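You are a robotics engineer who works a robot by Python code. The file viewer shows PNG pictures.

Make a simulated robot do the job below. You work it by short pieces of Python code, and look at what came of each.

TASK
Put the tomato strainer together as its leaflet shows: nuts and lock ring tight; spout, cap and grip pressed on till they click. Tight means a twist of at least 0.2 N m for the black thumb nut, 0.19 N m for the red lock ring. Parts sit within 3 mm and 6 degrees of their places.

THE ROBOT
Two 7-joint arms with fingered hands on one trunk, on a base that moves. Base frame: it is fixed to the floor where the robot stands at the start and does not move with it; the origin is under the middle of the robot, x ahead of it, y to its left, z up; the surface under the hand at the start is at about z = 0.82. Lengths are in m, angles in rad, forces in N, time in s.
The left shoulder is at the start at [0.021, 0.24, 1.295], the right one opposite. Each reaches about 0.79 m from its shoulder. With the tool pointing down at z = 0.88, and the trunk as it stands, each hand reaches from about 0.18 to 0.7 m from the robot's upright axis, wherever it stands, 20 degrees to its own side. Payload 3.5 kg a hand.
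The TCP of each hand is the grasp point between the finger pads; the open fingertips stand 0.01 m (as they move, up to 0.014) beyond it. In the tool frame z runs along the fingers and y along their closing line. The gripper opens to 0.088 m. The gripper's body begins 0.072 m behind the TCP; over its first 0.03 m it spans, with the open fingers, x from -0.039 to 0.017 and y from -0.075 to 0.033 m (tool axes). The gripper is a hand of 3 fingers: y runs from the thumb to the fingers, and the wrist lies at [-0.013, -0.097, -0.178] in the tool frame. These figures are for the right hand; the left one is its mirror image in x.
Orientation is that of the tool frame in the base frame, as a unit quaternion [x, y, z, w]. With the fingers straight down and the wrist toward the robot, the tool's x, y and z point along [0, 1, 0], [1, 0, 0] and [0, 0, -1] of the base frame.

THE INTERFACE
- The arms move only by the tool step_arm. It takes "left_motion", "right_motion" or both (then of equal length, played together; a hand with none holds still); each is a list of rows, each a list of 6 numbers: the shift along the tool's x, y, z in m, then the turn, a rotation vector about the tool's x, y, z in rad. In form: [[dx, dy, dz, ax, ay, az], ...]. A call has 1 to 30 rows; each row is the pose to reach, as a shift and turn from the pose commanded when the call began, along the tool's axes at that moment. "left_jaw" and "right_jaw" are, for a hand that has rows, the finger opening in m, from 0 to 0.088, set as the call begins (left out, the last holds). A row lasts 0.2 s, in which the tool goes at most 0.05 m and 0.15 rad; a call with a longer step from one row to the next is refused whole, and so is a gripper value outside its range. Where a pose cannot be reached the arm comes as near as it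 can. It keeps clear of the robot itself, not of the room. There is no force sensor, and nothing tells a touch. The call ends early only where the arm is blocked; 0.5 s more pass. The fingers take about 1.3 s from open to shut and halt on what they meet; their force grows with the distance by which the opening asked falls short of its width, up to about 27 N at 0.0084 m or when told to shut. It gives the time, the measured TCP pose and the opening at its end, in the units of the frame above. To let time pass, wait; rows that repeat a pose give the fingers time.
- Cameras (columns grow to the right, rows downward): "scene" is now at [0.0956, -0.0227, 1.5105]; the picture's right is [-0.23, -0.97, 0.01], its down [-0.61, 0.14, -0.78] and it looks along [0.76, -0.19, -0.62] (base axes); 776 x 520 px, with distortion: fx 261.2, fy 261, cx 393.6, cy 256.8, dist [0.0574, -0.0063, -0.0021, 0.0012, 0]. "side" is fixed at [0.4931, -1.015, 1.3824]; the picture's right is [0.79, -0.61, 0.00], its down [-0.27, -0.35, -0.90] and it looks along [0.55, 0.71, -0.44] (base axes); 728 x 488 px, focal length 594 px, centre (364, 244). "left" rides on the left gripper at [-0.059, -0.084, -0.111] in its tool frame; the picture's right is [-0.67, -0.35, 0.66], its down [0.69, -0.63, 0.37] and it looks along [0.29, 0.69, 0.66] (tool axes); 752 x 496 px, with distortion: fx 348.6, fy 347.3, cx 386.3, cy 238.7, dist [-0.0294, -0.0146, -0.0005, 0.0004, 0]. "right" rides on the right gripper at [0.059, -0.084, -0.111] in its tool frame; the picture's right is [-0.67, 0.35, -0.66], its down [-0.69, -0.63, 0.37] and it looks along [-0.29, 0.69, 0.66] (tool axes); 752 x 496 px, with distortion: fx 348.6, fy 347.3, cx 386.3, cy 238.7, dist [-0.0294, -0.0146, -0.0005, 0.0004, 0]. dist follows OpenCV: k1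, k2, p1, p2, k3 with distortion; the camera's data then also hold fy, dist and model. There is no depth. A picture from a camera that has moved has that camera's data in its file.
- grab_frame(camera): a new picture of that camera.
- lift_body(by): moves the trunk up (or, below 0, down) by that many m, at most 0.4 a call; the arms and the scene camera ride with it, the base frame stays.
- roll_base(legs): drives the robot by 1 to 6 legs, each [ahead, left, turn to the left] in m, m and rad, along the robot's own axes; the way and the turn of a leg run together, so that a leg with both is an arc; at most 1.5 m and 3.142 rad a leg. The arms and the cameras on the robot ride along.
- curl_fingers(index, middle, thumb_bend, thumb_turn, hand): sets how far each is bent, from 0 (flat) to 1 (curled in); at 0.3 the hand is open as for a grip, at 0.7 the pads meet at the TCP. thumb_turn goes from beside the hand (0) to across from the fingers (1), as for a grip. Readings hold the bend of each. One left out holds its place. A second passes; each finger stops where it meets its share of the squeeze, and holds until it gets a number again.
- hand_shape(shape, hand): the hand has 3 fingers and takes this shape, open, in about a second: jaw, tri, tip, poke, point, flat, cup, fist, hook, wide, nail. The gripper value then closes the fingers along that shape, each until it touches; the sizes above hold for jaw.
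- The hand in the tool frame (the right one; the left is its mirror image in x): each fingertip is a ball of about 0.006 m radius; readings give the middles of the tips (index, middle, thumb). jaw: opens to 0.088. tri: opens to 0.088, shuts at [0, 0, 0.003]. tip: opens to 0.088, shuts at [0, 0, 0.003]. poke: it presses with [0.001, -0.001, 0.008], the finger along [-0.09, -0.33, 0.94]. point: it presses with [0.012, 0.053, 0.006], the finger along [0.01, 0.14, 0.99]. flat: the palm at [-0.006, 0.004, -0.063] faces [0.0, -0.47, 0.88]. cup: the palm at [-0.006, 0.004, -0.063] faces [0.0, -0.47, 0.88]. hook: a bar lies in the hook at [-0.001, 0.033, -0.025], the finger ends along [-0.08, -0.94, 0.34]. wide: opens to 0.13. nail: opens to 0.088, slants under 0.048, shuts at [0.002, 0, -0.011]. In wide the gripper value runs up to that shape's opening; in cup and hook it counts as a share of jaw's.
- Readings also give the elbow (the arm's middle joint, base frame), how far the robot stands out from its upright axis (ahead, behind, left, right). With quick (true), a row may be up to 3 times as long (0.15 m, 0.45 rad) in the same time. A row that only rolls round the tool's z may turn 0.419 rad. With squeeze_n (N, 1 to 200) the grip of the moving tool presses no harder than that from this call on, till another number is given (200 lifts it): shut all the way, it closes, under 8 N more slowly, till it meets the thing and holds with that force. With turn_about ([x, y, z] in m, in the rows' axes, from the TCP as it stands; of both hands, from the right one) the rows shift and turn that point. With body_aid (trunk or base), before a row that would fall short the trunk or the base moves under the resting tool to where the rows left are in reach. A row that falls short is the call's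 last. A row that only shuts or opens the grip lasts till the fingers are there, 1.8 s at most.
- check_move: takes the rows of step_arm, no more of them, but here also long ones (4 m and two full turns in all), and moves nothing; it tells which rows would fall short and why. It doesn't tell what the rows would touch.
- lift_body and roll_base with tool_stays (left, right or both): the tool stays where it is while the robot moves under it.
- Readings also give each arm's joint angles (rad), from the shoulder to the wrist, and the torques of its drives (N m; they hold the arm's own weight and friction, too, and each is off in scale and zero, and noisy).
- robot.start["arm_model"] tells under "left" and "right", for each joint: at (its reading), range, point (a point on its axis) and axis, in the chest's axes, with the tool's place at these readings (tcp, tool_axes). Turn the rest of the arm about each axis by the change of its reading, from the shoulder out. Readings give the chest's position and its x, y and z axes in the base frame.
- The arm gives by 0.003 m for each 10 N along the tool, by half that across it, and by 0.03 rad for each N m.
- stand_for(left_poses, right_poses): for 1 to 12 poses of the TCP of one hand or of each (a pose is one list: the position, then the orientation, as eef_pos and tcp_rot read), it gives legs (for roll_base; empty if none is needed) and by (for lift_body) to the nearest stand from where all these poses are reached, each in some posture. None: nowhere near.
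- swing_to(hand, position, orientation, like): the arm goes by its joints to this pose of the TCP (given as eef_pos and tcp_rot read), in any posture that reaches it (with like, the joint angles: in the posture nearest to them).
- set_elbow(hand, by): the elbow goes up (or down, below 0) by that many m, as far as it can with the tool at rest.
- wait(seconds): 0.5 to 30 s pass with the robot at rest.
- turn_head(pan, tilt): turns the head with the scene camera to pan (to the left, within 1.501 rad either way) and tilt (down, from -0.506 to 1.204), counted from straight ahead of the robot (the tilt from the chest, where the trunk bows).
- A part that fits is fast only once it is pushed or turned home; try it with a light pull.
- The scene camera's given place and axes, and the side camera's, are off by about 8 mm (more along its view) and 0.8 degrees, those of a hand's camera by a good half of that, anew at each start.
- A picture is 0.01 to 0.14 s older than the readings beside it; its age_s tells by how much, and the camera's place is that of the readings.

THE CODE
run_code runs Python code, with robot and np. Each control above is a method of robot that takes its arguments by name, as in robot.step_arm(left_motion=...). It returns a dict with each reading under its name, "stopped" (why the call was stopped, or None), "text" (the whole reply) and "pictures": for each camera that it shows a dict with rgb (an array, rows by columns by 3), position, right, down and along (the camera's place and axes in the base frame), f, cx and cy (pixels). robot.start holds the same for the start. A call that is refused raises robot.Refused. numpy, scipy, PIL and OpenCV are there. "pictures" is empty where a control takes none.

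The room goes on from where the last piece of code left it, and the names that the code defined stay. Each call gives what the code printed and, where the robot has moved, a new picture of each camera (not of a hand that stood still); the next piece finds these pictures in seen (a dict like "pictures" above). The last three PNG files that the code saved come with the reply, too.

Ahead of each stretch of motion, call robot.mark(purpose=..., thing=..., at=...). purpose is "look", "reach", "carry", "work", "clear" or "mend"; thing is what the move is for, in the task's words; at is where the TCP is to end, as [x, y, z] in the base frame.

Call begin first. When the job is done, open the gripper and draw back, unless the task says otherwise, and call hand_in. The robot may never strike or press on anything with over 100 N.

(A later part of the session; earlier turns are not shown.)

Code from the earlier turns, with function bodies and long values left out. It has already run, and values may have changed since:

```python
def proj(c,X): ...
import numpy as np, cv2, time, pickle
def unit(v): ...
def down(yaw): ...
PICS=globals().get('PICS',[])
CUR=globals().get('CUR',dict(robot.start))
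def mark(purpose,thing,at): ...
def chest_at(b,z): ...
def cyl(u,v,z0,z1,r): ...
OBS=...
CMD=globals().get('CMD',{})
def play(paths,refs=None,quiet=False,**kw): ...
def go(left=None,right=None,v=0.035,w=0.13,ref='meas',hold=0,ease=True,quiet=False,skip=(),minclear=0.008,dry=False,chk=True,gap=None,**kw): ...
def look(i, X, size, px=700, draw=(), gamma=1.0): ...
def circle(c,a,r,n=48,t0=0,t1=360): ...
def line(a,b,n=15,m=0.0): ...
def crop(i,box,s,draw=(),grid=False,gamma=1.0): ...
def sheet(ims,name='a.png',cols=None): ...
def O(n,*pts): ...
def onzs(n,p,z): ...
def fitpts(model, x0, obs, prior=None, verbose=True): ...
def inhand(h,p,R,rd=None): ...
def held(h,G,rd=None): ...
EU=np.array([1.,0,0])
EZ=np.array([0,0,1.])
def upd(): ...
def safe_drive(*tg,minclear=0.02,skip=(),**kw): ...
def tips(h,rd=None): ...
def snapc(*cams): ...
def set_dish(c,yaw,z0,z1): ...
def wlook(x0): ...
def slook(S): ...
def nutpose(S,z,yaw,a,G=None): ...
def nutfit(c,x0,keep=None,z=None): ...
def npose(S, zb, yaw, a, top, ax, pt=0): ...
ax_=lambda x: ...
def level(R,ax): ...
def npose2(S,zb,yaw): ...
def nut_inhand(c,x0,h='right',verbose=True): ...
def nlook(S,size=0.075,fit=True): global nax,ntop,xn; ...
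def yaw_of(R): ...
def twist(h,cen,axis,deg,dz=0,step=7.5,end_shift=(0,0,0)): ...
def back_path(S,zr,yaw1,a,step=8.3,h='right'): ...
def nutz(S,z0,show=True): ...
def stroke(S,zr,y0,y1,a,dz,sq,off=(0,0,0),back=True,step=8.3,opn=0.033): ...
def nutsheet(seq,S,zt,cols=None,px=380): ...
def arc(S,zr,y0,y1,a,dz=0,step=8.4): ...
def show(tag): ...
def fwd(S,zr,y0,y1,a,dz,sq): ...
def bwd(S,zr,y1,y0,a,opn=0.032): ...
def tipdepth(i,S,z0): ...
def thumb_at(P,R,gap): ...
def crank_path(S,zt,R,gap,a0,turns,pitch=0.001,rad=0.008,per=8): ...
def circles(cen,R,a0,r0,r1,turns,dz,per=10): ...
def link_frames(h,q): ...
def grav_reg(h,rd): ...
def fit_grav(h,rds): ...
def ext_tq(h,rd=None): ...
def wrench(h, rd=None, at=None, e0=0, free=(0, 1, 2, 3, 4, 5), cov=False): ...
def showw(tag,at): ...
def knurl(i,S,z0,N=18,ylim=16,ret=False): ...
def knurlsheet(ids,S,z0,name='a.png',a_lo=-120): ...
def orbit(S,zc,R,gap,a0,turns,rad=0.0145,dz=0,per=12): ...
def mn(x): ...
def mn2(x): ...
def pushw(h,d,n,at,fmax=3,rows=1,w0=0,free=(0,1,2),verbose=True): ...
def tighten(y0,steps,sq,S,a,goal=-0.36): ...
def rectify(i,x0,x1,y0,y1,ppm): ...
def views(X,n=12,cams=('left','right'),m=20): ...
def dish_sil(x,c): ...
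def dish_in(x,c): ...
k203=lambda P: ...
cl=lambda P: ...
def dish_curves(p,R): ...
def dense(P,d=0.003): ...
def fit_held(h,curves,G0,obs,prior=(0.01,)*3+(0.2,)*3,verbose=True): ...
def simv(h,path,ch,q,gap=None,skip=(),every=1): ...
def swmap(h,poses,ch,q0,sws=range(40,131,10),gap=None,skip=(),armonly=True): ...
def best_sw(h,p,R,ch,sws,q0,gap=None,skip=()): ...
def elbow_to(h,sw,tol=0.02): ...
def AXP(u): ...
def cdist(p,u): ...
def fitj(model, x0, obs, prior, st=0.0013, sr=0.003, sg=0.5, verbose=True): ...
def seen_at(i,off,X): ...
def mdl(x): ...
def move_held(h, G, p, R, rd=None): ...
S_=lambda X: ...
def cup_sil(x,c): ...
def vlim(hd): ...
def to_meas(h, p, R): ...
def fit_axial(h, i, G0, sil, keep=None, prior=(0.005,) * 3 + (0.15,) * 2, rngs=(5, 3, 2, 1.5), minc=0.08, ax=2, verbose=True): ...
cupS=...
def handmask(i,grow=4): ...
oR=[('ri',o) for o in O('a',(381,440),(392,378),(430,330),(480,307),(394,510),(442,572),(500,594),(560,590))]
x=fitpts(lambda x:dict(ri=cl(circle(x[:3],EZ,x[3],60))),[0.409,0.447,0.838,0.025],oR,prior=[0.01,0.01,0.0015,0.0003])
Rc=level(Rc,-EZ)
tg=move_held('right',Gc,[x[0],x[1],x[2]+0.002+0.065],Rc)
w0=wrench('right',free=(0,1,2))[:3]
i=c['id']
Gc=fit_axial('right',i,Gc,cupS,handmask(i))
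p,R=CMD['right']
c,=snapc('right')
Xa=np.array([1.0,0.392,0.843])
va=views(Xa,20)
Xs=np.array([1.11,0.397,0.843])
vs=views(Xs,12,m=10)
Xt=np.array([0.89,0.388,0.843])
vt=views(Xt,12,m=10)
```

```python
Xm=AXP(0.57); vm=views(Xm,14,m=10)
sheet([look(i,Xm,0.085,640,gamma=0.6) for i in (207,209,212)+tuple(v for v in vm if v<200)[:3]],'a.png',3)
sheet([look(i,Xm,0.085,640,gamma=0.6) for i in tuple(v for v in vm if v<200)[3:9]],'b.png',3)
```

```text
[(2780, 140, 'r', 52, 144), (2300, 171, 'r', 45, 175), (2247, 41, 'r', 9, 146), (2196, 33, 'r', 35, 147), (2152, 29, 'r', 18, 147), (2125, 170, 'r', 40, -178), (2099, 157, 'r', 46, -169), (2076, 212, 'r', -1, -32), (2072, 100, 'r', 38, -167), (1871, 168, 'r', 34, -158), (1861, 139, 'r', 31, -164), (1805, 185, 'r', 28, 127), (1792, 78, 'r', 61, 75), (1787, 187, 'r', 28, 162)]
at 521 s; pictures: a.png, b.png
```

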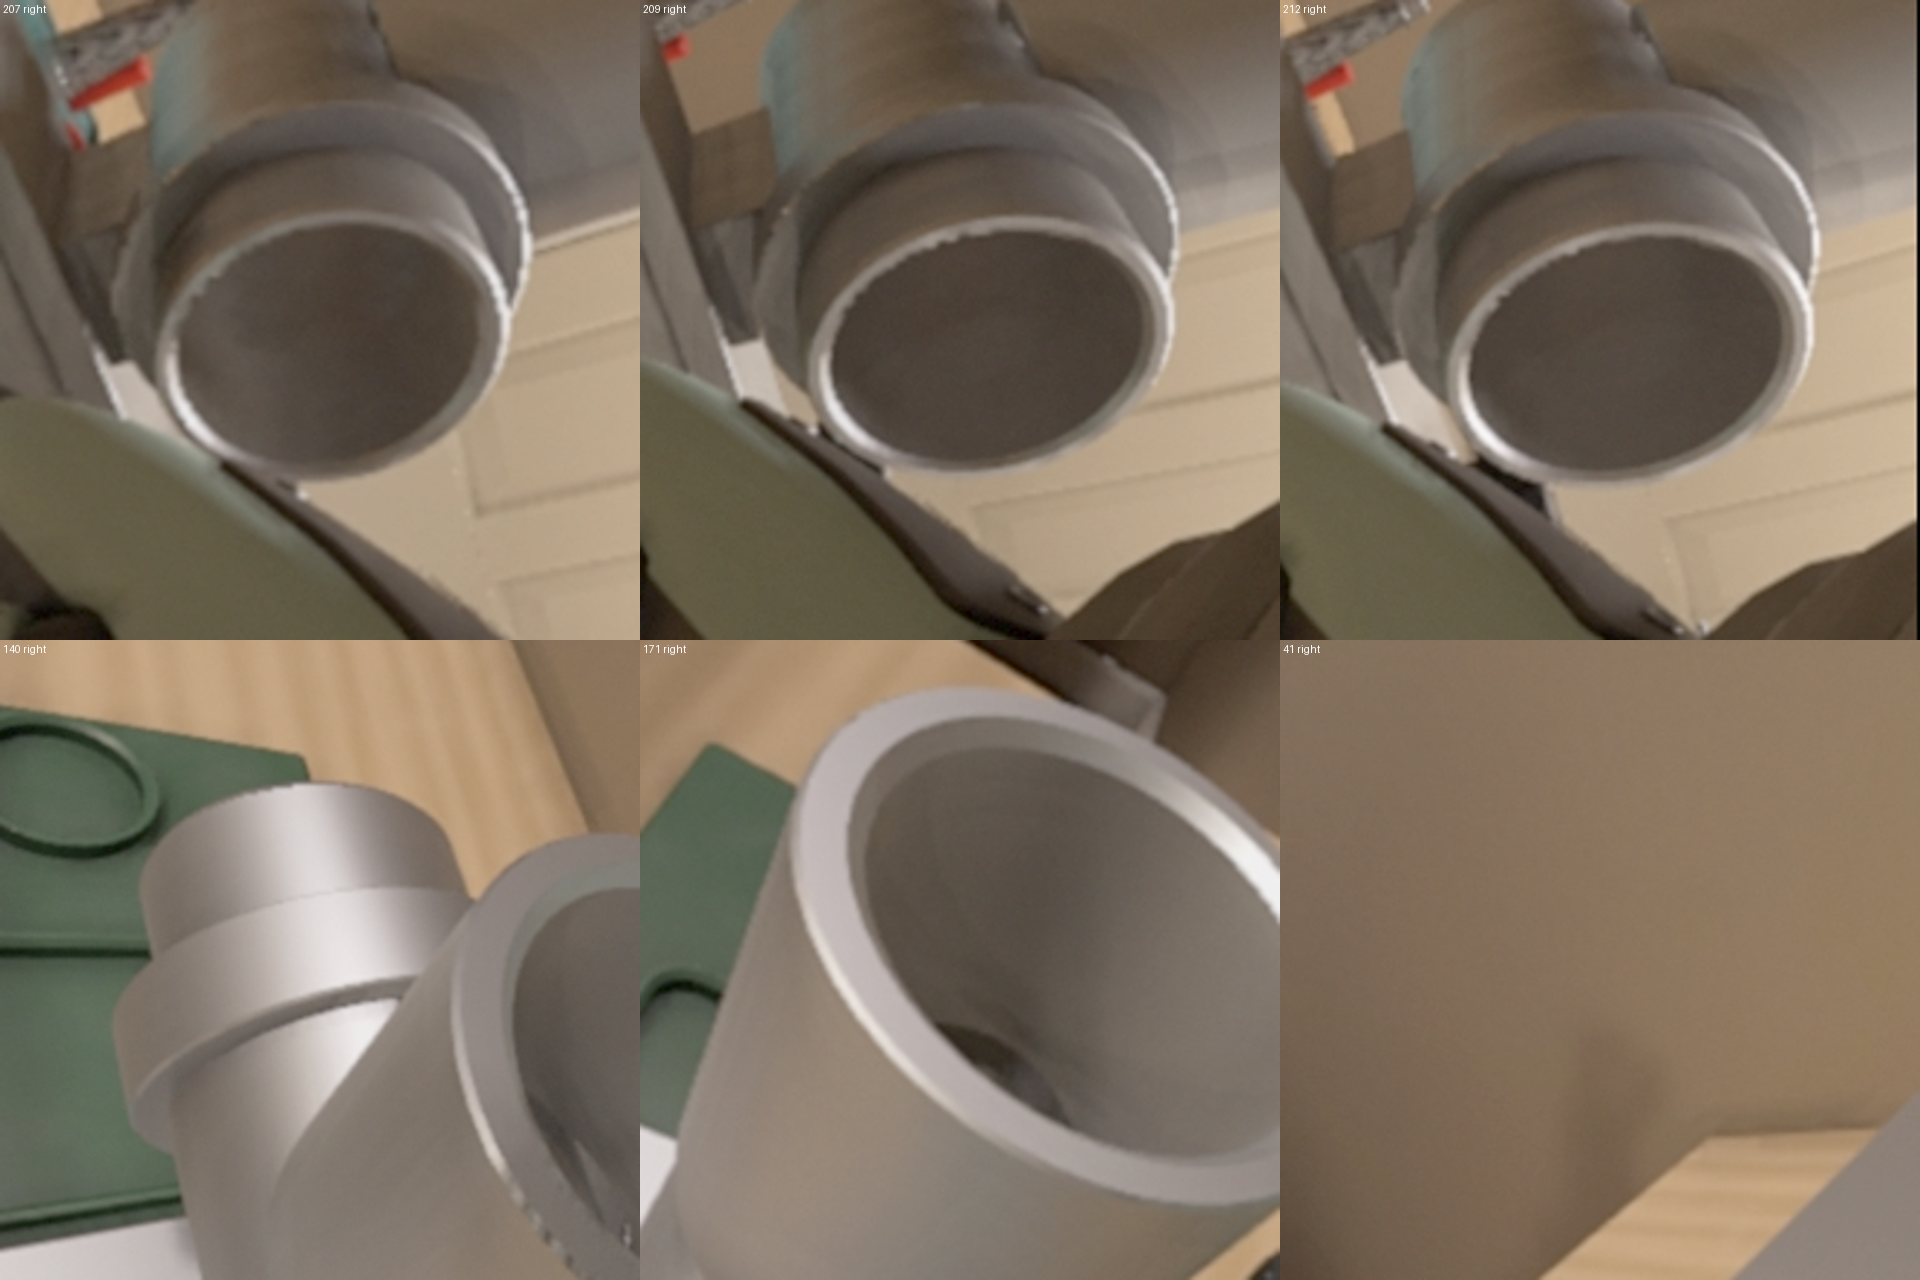

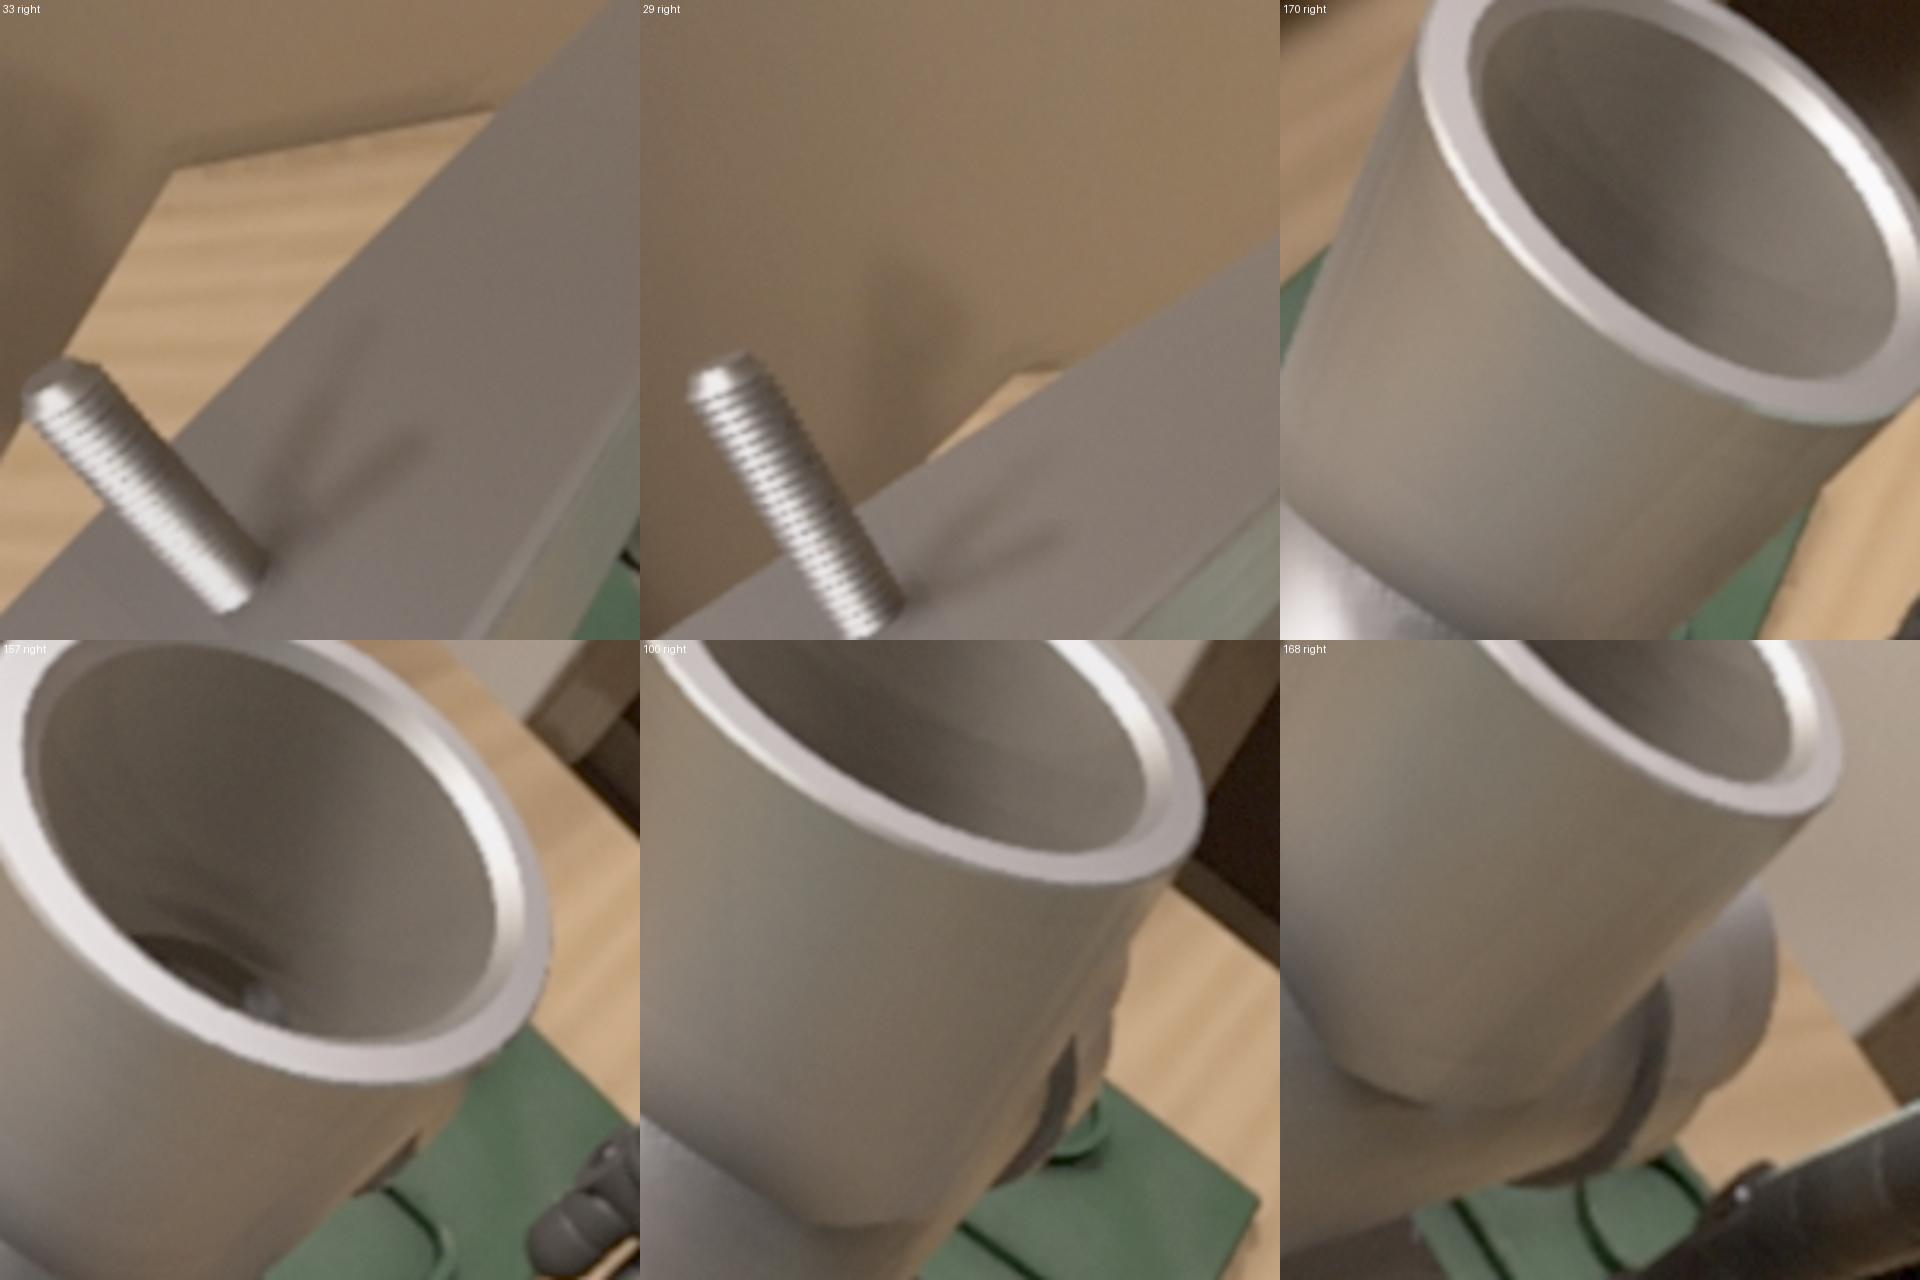

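```python
oH=[('mo',o) for o in O('a',(508,320),(490,385),(420,453),(330,480),(250,472),(156,370),(175,295),(260,230),(350,210),(450,230),(1812,325),(1790,390),(1720,450),(1620,484),(1520,472),(1448,380),(1470,300),(1560,238),(1660,222),(1760,243),(140,880),(170,835),(240,797),(320,783),(400,800),(445,838))]
oH+=[('mi',o) for o in O('a',(420,418),(478,330),(300,457),(200,418),(1500,435),(1600,470),(1720,428),(1781,335))]
oH+=[('co',o) for o in O('a',(330,104),(230,132),(160,190),(113,300),(440,120),(500,180),(530,250),(1640,117),(1530,148),(1440,215),(1394,320),(1740,140),(1800,200),(1818,255),(113,1020),(150,965),(240,918),(340,890),(430,890))]
oH+=[('sb',o) for o in O('a',(330,146),(230,178),(165,250),(430,170),(1640,157),(1530,192),(1450,270),(1730,183))]
oH+=[('cr',o) for o in O('a',(135,1105),(200,1050),(300,1003),(400,975))]
def hm(x):
    c=lambda u,r:cl(circle([u,x[1],x[2]],EU,r,72))
    return dict(mo=c(x[0],x[3]),mi=c(x[0]+0.0012,x[4]),co=c(x[5],x[6]),sb=c(x[5],x[7]),cr=c(x[8],x[6]))
xh,off=fitj(hm,[0.558,0.4447,0.99,0.020,0.017,0.577,0.0252,0.0204,0.588],oH,[0.01]*9)
sheet([look(i,Xm,0.085,640,gamma=0.6,draw=[np.array([seen_at(i,off,X) for X in P]) for P in hm(xh).values()]) for i in (207,212,140)],'b.png',3)
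```

```text
fit [0.5588 0.4453 0.9907 0.0197 0.0169 0.5776 0.025  0.0197 0.5894] sd [0.91 0.84 0.83 0.13 0.14 0.96 0.17 0.16 0.98] rms 0.96 max 2.7
{207: [-0.4, 0.8, -0.8, 0.3, 0.9, 2.9], 212: [0.7, -0.9, -0.2, -0.2, 0.2, -2.3], 140: [-0.3, 0.2, 1.0, 0.4, -1.0, 4.5]}
at 521 s; pictures: b.png
```

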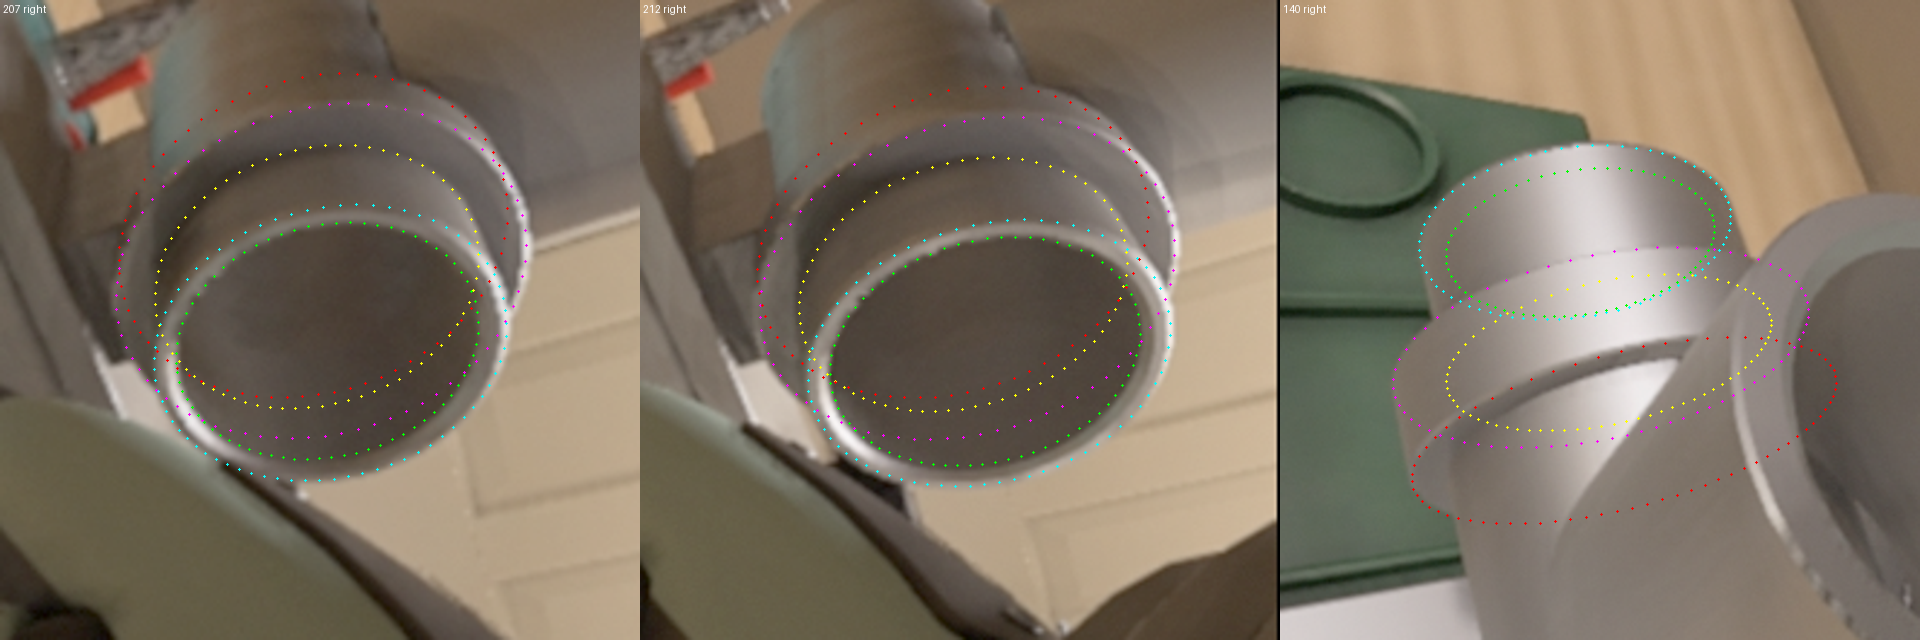

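```python
AXV,AXZ=0.445,0.9905
def AXP(u): return np.array([u,AXV,AXZ])
At=np.array([0.876,0.387,0.843]); Ae=np.array([1.139,0.3986,0.843]); Aa=unit(Ae-At); pA=At+Aa*0.108
qs=np.array(CUR['right_joint angles'])
for U in (1.0,1.08,1.16):
    ch=chest_at([U,-0.133,180],1.379); print(U,[best_sw('right',pA+[0,0,dz],down(92.5),ch,(50,65,80),qs,0.05) for dz in (0,0.1,0.24)])
for U in (0.6,0.68,0.76):
    ch=chest_at([U,-0.133,180],1.379); print(U,[best_sw('right',X,down(90),ch,(50,65,80),qs,0.04) for X in (AXP(0.38)+[0,0,0.1],AXP(0.38),AXP(0.54))])
```

```text
1.0 [(0.41, 66, 'j1'), (0.28, 66, 'j1'), (-1, 0, '')]
1.08 [(0.52, 51, 'j2'), (0.4, 66, 'j1'), (0.04, 81, 'j4')]
1.16 [(0.72, 51, 'j1'), (0.51, 81, 'j4'), (0.18, 81, 'j4')]
0.6 [(0.42, 81, 'j4'), (0.6, 81, 'j4'), (0.26, 66, 'j1')]
0.68 [(0.57, 66, 'j6'), (0.6, 81, 'j7'), (0.44, 81, 'j1')]
0.76 [(0.62, 66, 'j7'), (0.61, 81, 'j7'), (0.6, 81, 'j4')]
at 521 s; pictures: none, as the robot has not moved
```

```python
mark('reach','auger',pA)
p,R=CMD['right']
go(right=[(np.array([0.42,0.446,1.085]),down(93))],ref='cmd',right_jaw=0.056)
r=safe_drive([1.16,-0.136,180.]); assert not r['stopped']
go(right=[(pA+[0,0,0.06],down(92.5))],ref='cmd')
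c,=snapc('right'); i=c['id']
sheet([crop(c,(0,0,752,496),2.5,draw=[line(At,Ae,27)],gamma=0.8)],'a.png')
```

```text
right n 5 err 0.0000 margin j4 0.38 | q [-0.49  0.89  0.44  2.14  1.13 -2.17  2.21] elb [0.721 0.342 1.218] | cup/finger 60 leaflet/wrist 68 dishB/thumb 87 dishC1/thumb 88
right t 523.0 [0.4184 0.4475 1.0844] dp [-1.6  1.5 -0.6] dr [3. 3. 4.] gap 0.0568 elb [0.724 0.343 1.221] q [-0.49  0.9   0.44  2.14  1.13 -2.15  2.21] chz 1.380
drive left fridge/finger 516 table/thumb 628 wallR/upper 629
drive right hNeck/thumb 42 hCollar/thumb 77 hTube/thumb 79
base margin 0.003
base [  1.1432  -0.1394 179.6309]
right n 7 err 0.0000 margin j4 0.39 | q [-0.55  0.7   0.01  1.89  0.48 -1.61  2.21] elb [1.271 0.286 1.179] | auger/finger 43 tray/finger 67 table/finger 74 holder/finger 106
right t 528.4 [0.982  0.3947 0.9009] dp [-1.9  2.9 -2.1] dr [ 5. -2. -2.] gap 0.0568 elb [1.269 0.285 1.181] q [-0.55  0.7   0.01  1.88  0.48 -1.61  2.21] chz 1.381
pics [('right', 219)]
at 528 s; pictures: scene, right, left, side, a.png
```

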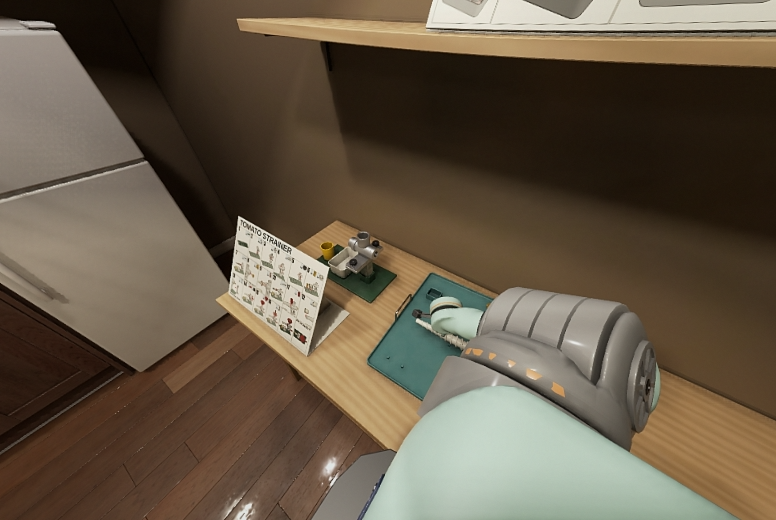

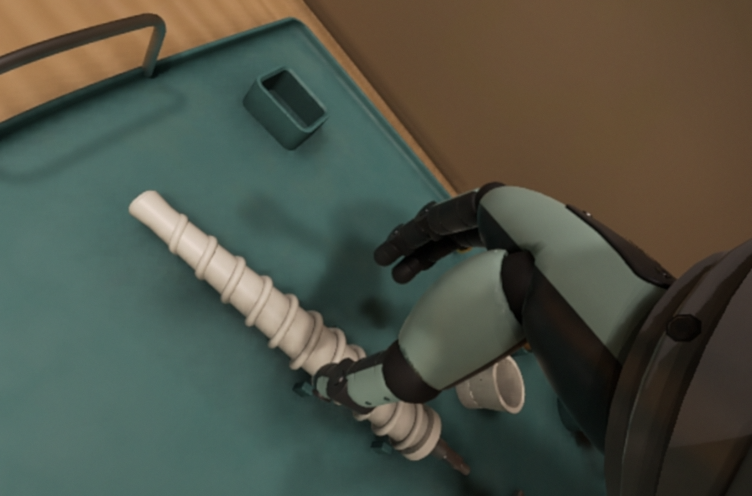

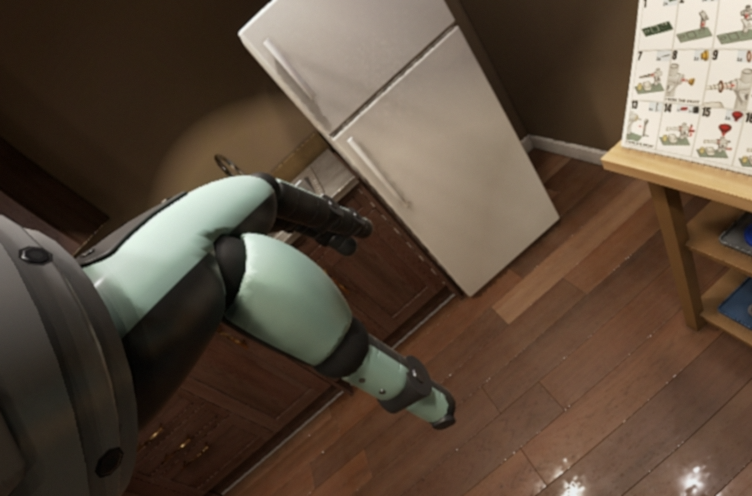

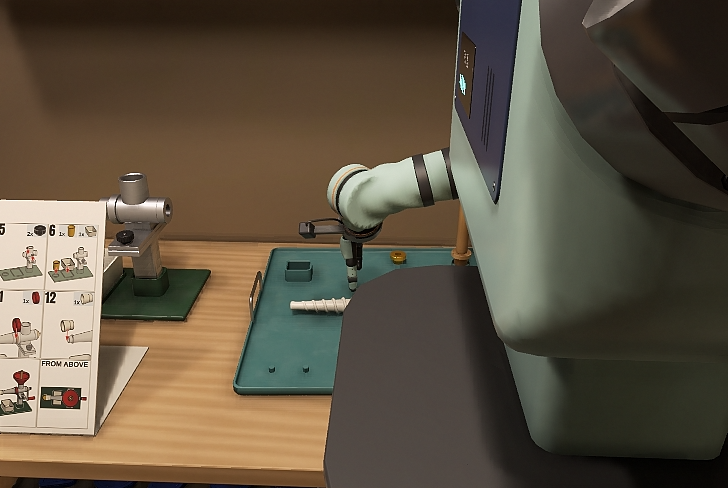

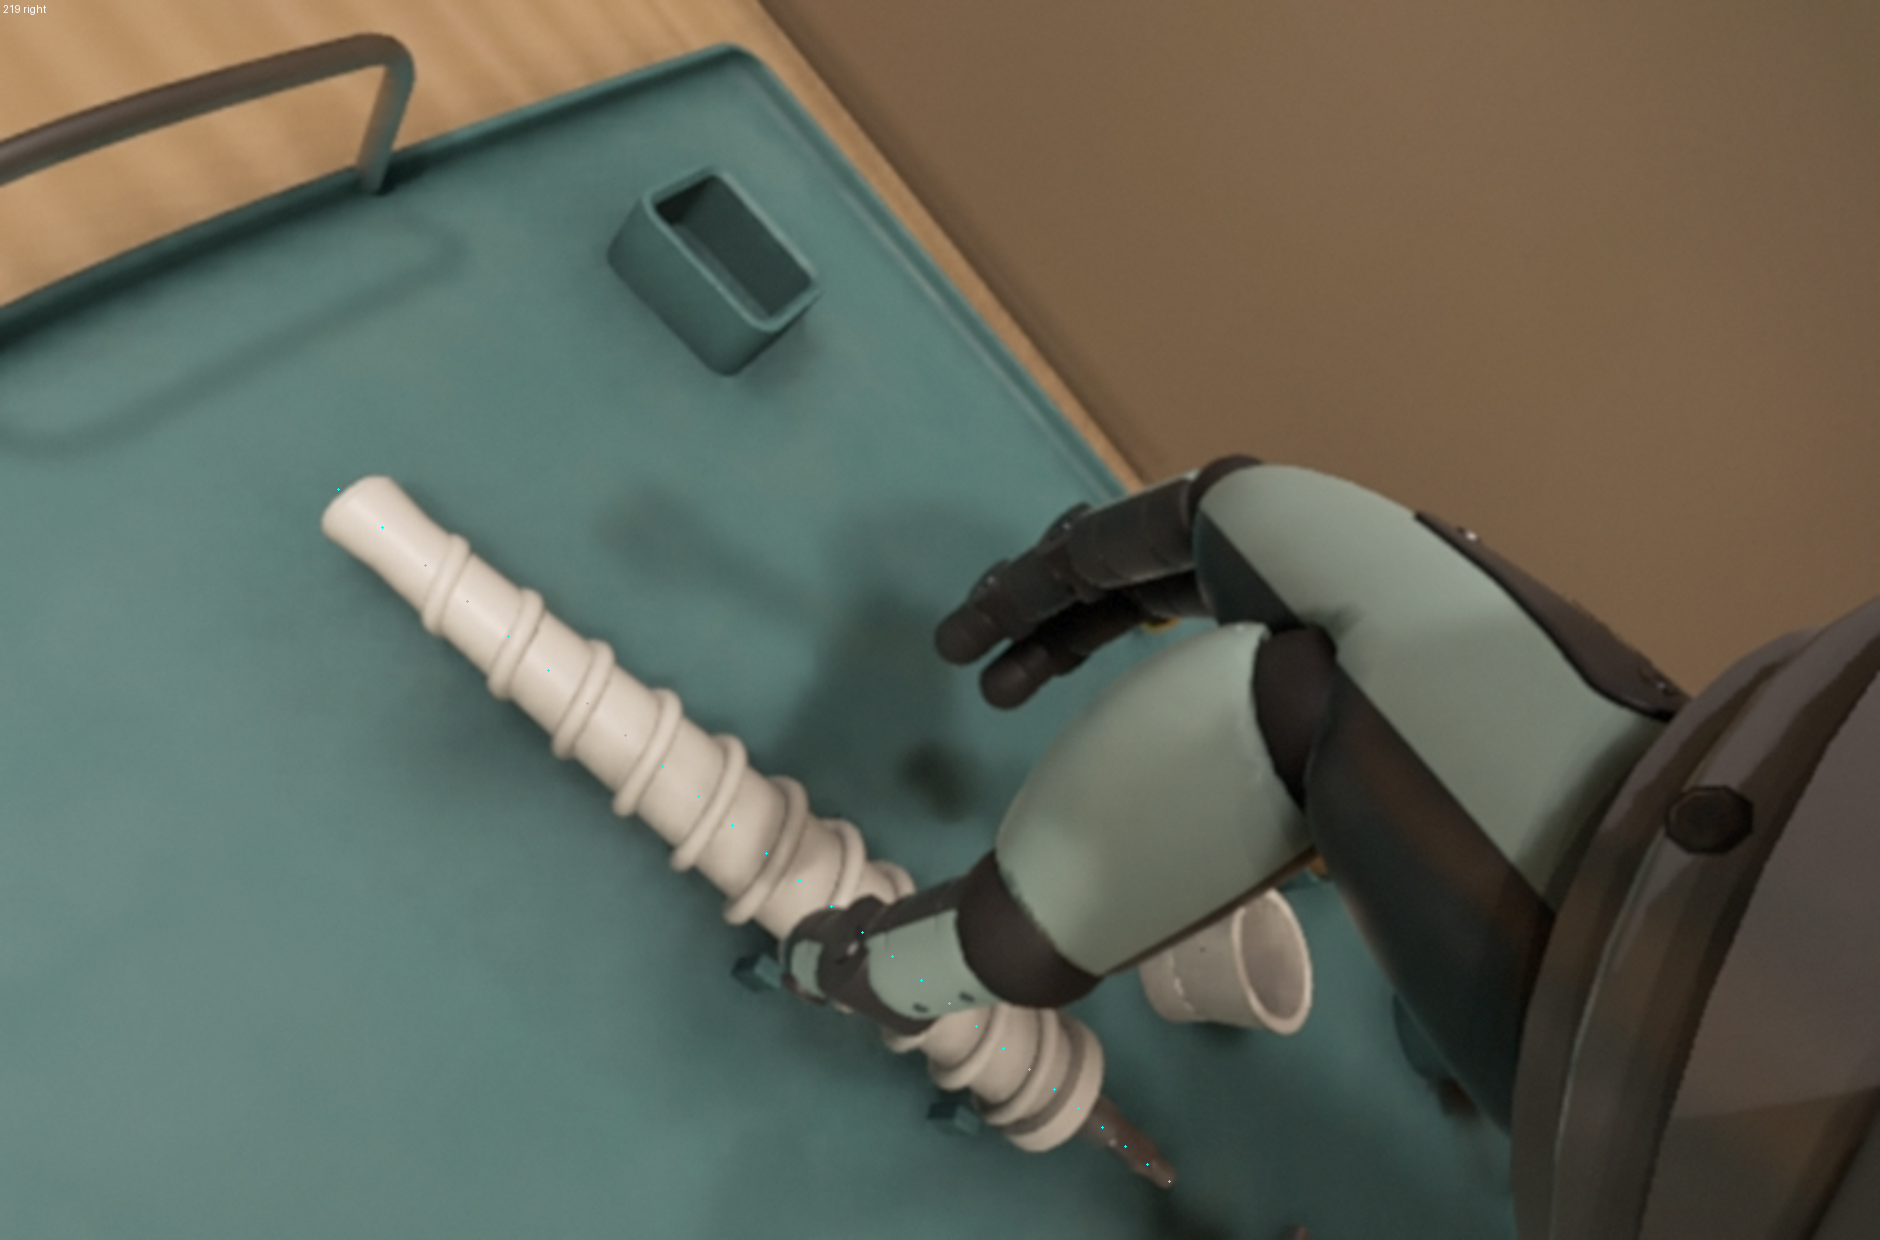

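```python
def sil_lines(p,a,s0,r0,s1,r1,c,side):
    # silhouette line of a cone (axis point p, direction a) seen from camera c
    out=[]
    for s,r in((s0,r0),(s1,r1)):
        X=p+a*s; d=c['position']-X; d-=a*(d@a); D=np.linalg.norm(d); u=d/D; v=np.cross(a,u)*side
        out.append(X+r*(u*r/D+v*np.sqrt(1-(r/D)**2)))
    return line(out[0],out[1],12)
oA=[('tip',o) for o in O('a',(322,522),(392,479),(350,490))]
oA+=[('cl',o) for o in O('a',(470,656),(535,718),(595,773),(655,830),(710,883))]+[('cu',o) for o in O('a',(495,575),(565,625),(635,675),(700,728),(760,775))]
oA+=[('fl',o) for o in O('a',(430,631),(494,697),(557,757),(620,814),(677,869))]+[('fu',o) for o in O('a',(465,536),(538,592),(610,645),(677,692),(742,740))]
oA+=[('gl',o) for o in O('a',(730,922),(890,1047),(937,1086),(980,1118))]+[('gu',o) for o in O('a',(801,784),(857,828),(908,875))]
oA+=[('df',o) for o in O('a',(1040,1151),(1085,1120),(1103,1070),(1095,1037))]+[('db',o) for o in O('a',(1007,1133),(1050,1115),(1083,1065))]+[('end',o) for o in O('a',(1171,1182))]
sheet([look(102,Xa+[0.02,0,0],0.30,950,gamma=0.9),look(21,Xa,0.30,950,gamma=0.9)],'b.png')
def am(x):
    p=np.array([x[0],x[1],x[2]]); a=unit([1,x[3],x[12]]); C=lambda s,r:cl(circle(p+a*s,a,r,48))
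    return dict(tip=C(0,x[4]),cl=lambda c:sil_lines(p,a,0.02,x[5],0.11,x[6],c,1),cu=lambda c:sil_lines(p,a,0.02,x[5],0.11,x[6],c,-1),
      fl=lambda c:sil_lines(p,a,0.015,x[7],0.11,x[8],c,1),fu=lambda c:sil_lines(p,a,0.015,x[7],0.11,x[8],c,-1),
      gl=lambda c:sil_lines(p,a,0.09,x[9],0.21,x[9],c,1),gu=lambda c:sil_lines(p,a,0.09,x[9],0.21,x[9],c,-1),df=C(x[10],x[13]),db=C(x[10]-x[14],x[13]),end=p+a*x[11])
x0=[0.878,0.387,0.843,0.044,0.0075,0.008,0.013,0.009,0.016,0.0163,0.211,0.261,0,0.0163,0.008]
M=am(x0); print(proj(PICS[219],M['cl'](PICS[219])[0])*2.5)
xa=fitpts(am,x0,oA,prior=[.01,.01,.0007,.05,.01,.01,.01,.01,.01,.01,.02,.02,.003,.01,.005])
```

```text
[398.1388 600.5812]
fit [0.8796 0.3876 0.843  0.0433 0.0088 0.0067 0.0128 0.0083 0.0159 0.0162 0.2078 0.2604 0.0009 0.0162 0.0085] sd [0.22 0.34 0.7  1.67 0.37 0.16 0.17 0.14 0.22 0.13 1.07 1.49 3.03 0.27 0.4 ] res [-0.5  0.1  0.7  0.3  0.3 -0.2 -0.1  0.4  1.  -0.1 -1.1  0.2  0.8 -0.4  0.6  0.3 -0.8 -0.6 -0.1  0.3  0.1 -0.7 -0.7 -0.3 -0.2  0.7  0.5  1.  -0.5  0.2  0.1
  0.   0.  -0.2  0.2  0.6 -1.2  0.2 -0.2]
at 528 s; pictures: b.png
```

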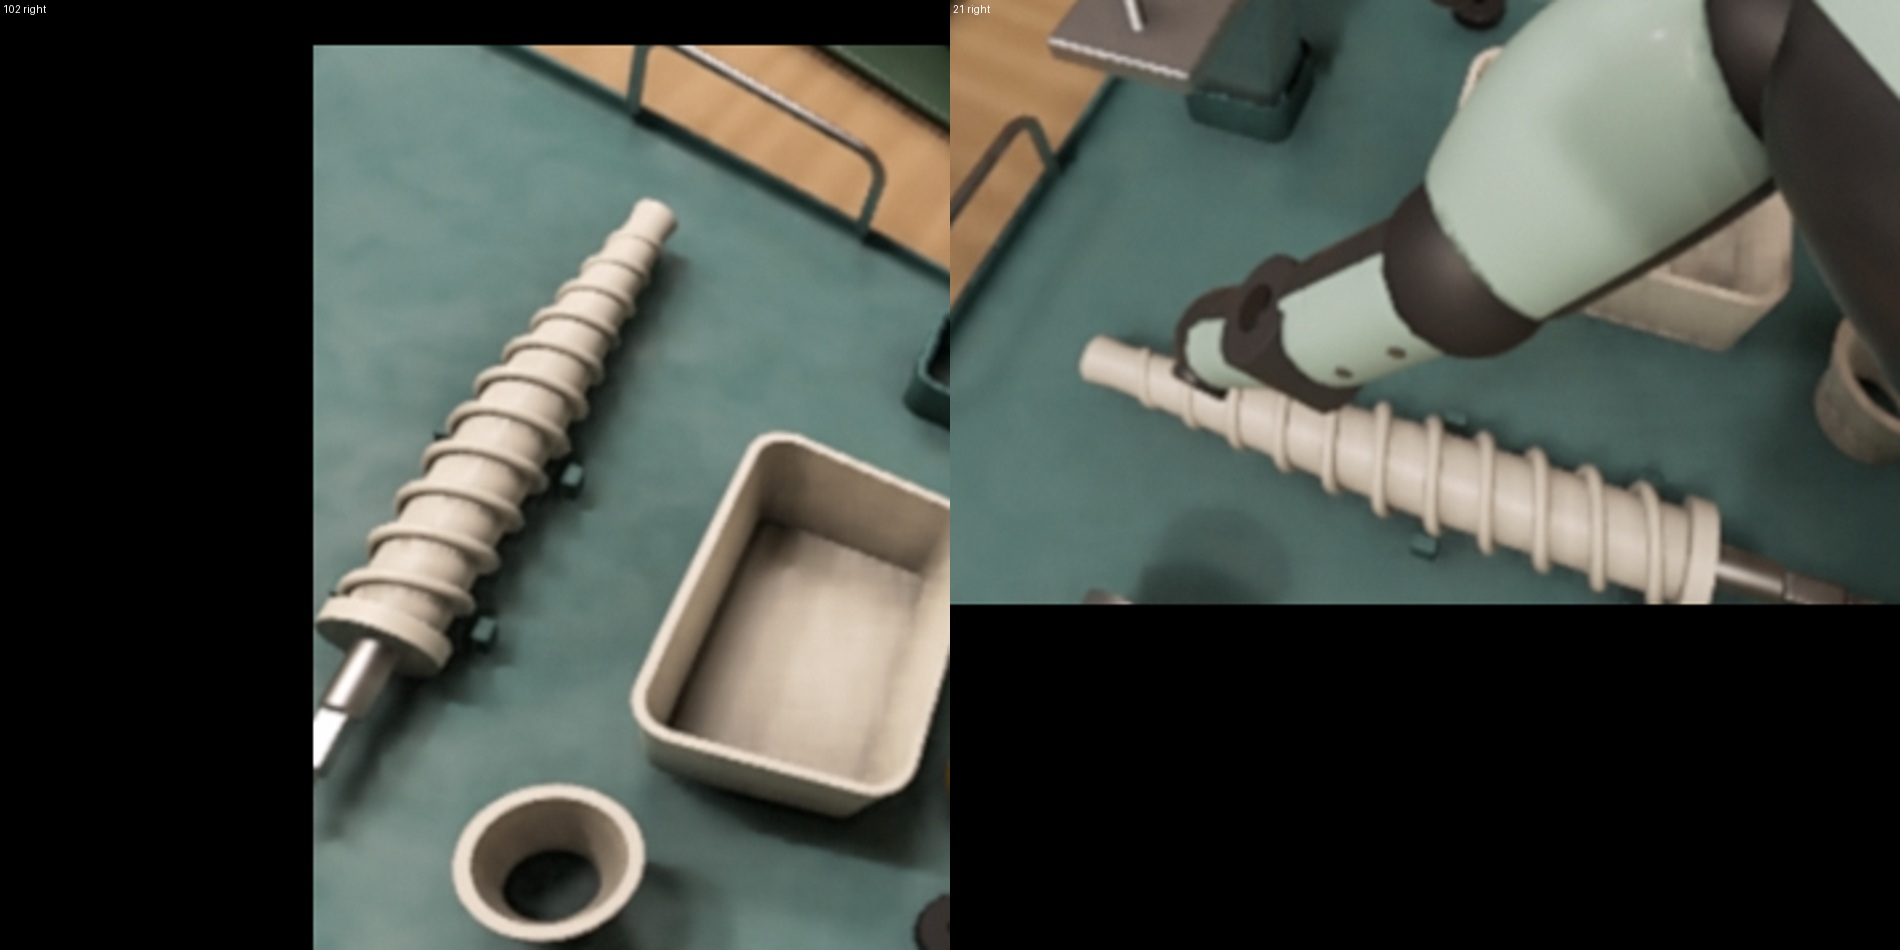

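```python
A0=xa[:3].copy(); Aa=unit([1,xa[3],0])
for u in ((765,968),(962,1112)):
    X=onzs('a',u,0.836); print('peg',X,(X-A0)@Aa)
sG=0.103; RG=down(90+np.degrees(np.arctan(xa[3]))); pG=A0+Aa*sG+[0,0,0.0005]-RG@[0,0,0.003]
tg=to_meas('right',pG,RG)
go(right=[(tg[0]+[0,0,0.02],tg[1]),tg],ref='cmd',v=0.02,skip=('auger',),minclear=0.004)
print(tips('right'))
play({'right':[CMD['right']]*2},right_jaw=0.0,squeeze_n=16)
print(CUR['right_fingertips'],np.round(wrench('right',free=(0,1,2))[:3],1))
RA=np.c_[Aa,np.cross(EZ,Aa),EZ]
c0,=snapc('right'); Ga=inhand('right',A0,RA); del OBS['auger']
mark('carry','auger',AXP(0.55))
p,R=CMD['right']
play({'right':[(p+[0,0,d],R) for d in (0.003,0.009,0.016,0.022)]})
c,=snapc('right'); print(CUR['right_fingertips'],np.round(wrench('right'),2))
def aug_draw(p,R):
    a=R[:,0]; return [line(p,p+a*0.26,27),np.vstack([circle(p+a*s,a,r,36) for s,r in((-0.002,0.007),(0.1995,0.0162),(0.208,0.0162))])]
sheet([crop(k,(120,60,620,496),1.9,draw=aug_draw(*held('right',Ga,k['rd'])),gamma=0.8) for k in (c0,c)],'a.png')
```

```text
peg [1.0043 0.3754 0.836 ] 0.12406455486507059
peg [1.0688 0.3794 0.836 ] 0.18862986720093325
right n 4 err 0.0000 margin j1 0.61 | q [-0.48  0.67 -0.09  1.7   0.35 -1.44  2.22] elb [1.253 0.279 1.164] | tray/finger 12 table/finger 19 holder/finger 90 cap/thumb 93
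right t 530.1 [0.9803 0.3912 0.8476] dp [-3.   1.2 -1.4] dr [ 2. -1. -5.] gap 0.0568 elb [1.251 0.282 1.164] q [-0.48  0.67 -0.09  1.69  0.35 -1.44  2.22] chz 1.380
[[0.9746 0.425  0.8447]
 [0.988  0.4256 0.8438]
 [0.9819 0.3562 0.8445]]
right t 532.1 [0.98   0.3917 0.8474] dp [-3.3  1.7 -1.6] dr [ 2. -1. -5.] gap 0.0256 elb [1.251 0.282 1.164] q [-0.48  0.67 -0.09  1.69  0.35 -1.44  2.22] chz 1.380
[[0.0052, 0.0179, 0.0028], [-0.0092, 0.0192, 0.0035], [-0.0008, -0.0204, 0.0018]] [ 1.  -2.   1.9]
pics [('right', 220)]
right t 533.3 [0.9825 0.3917 0.8692] dp [-0.8  1.7 -1.8] dr [ 1.  1. -5.] gap 0.0252 elb [1.259 0.281 1.171] q [-0.52  0.68 -0.04  1.78  0.4  -1.5   2.21] chz 1.380
pics [('right', 221)]
[[0.0057, 0.0163, 0.0033], [-0.0092, 0.0192, 0.0035], [0.0003, -0.02, 0.0036]] [ 0.26 -0.29  1.99  0.11 -0.01 -0.04]
at 533 s; pictures: scene, right, side, a.png
```

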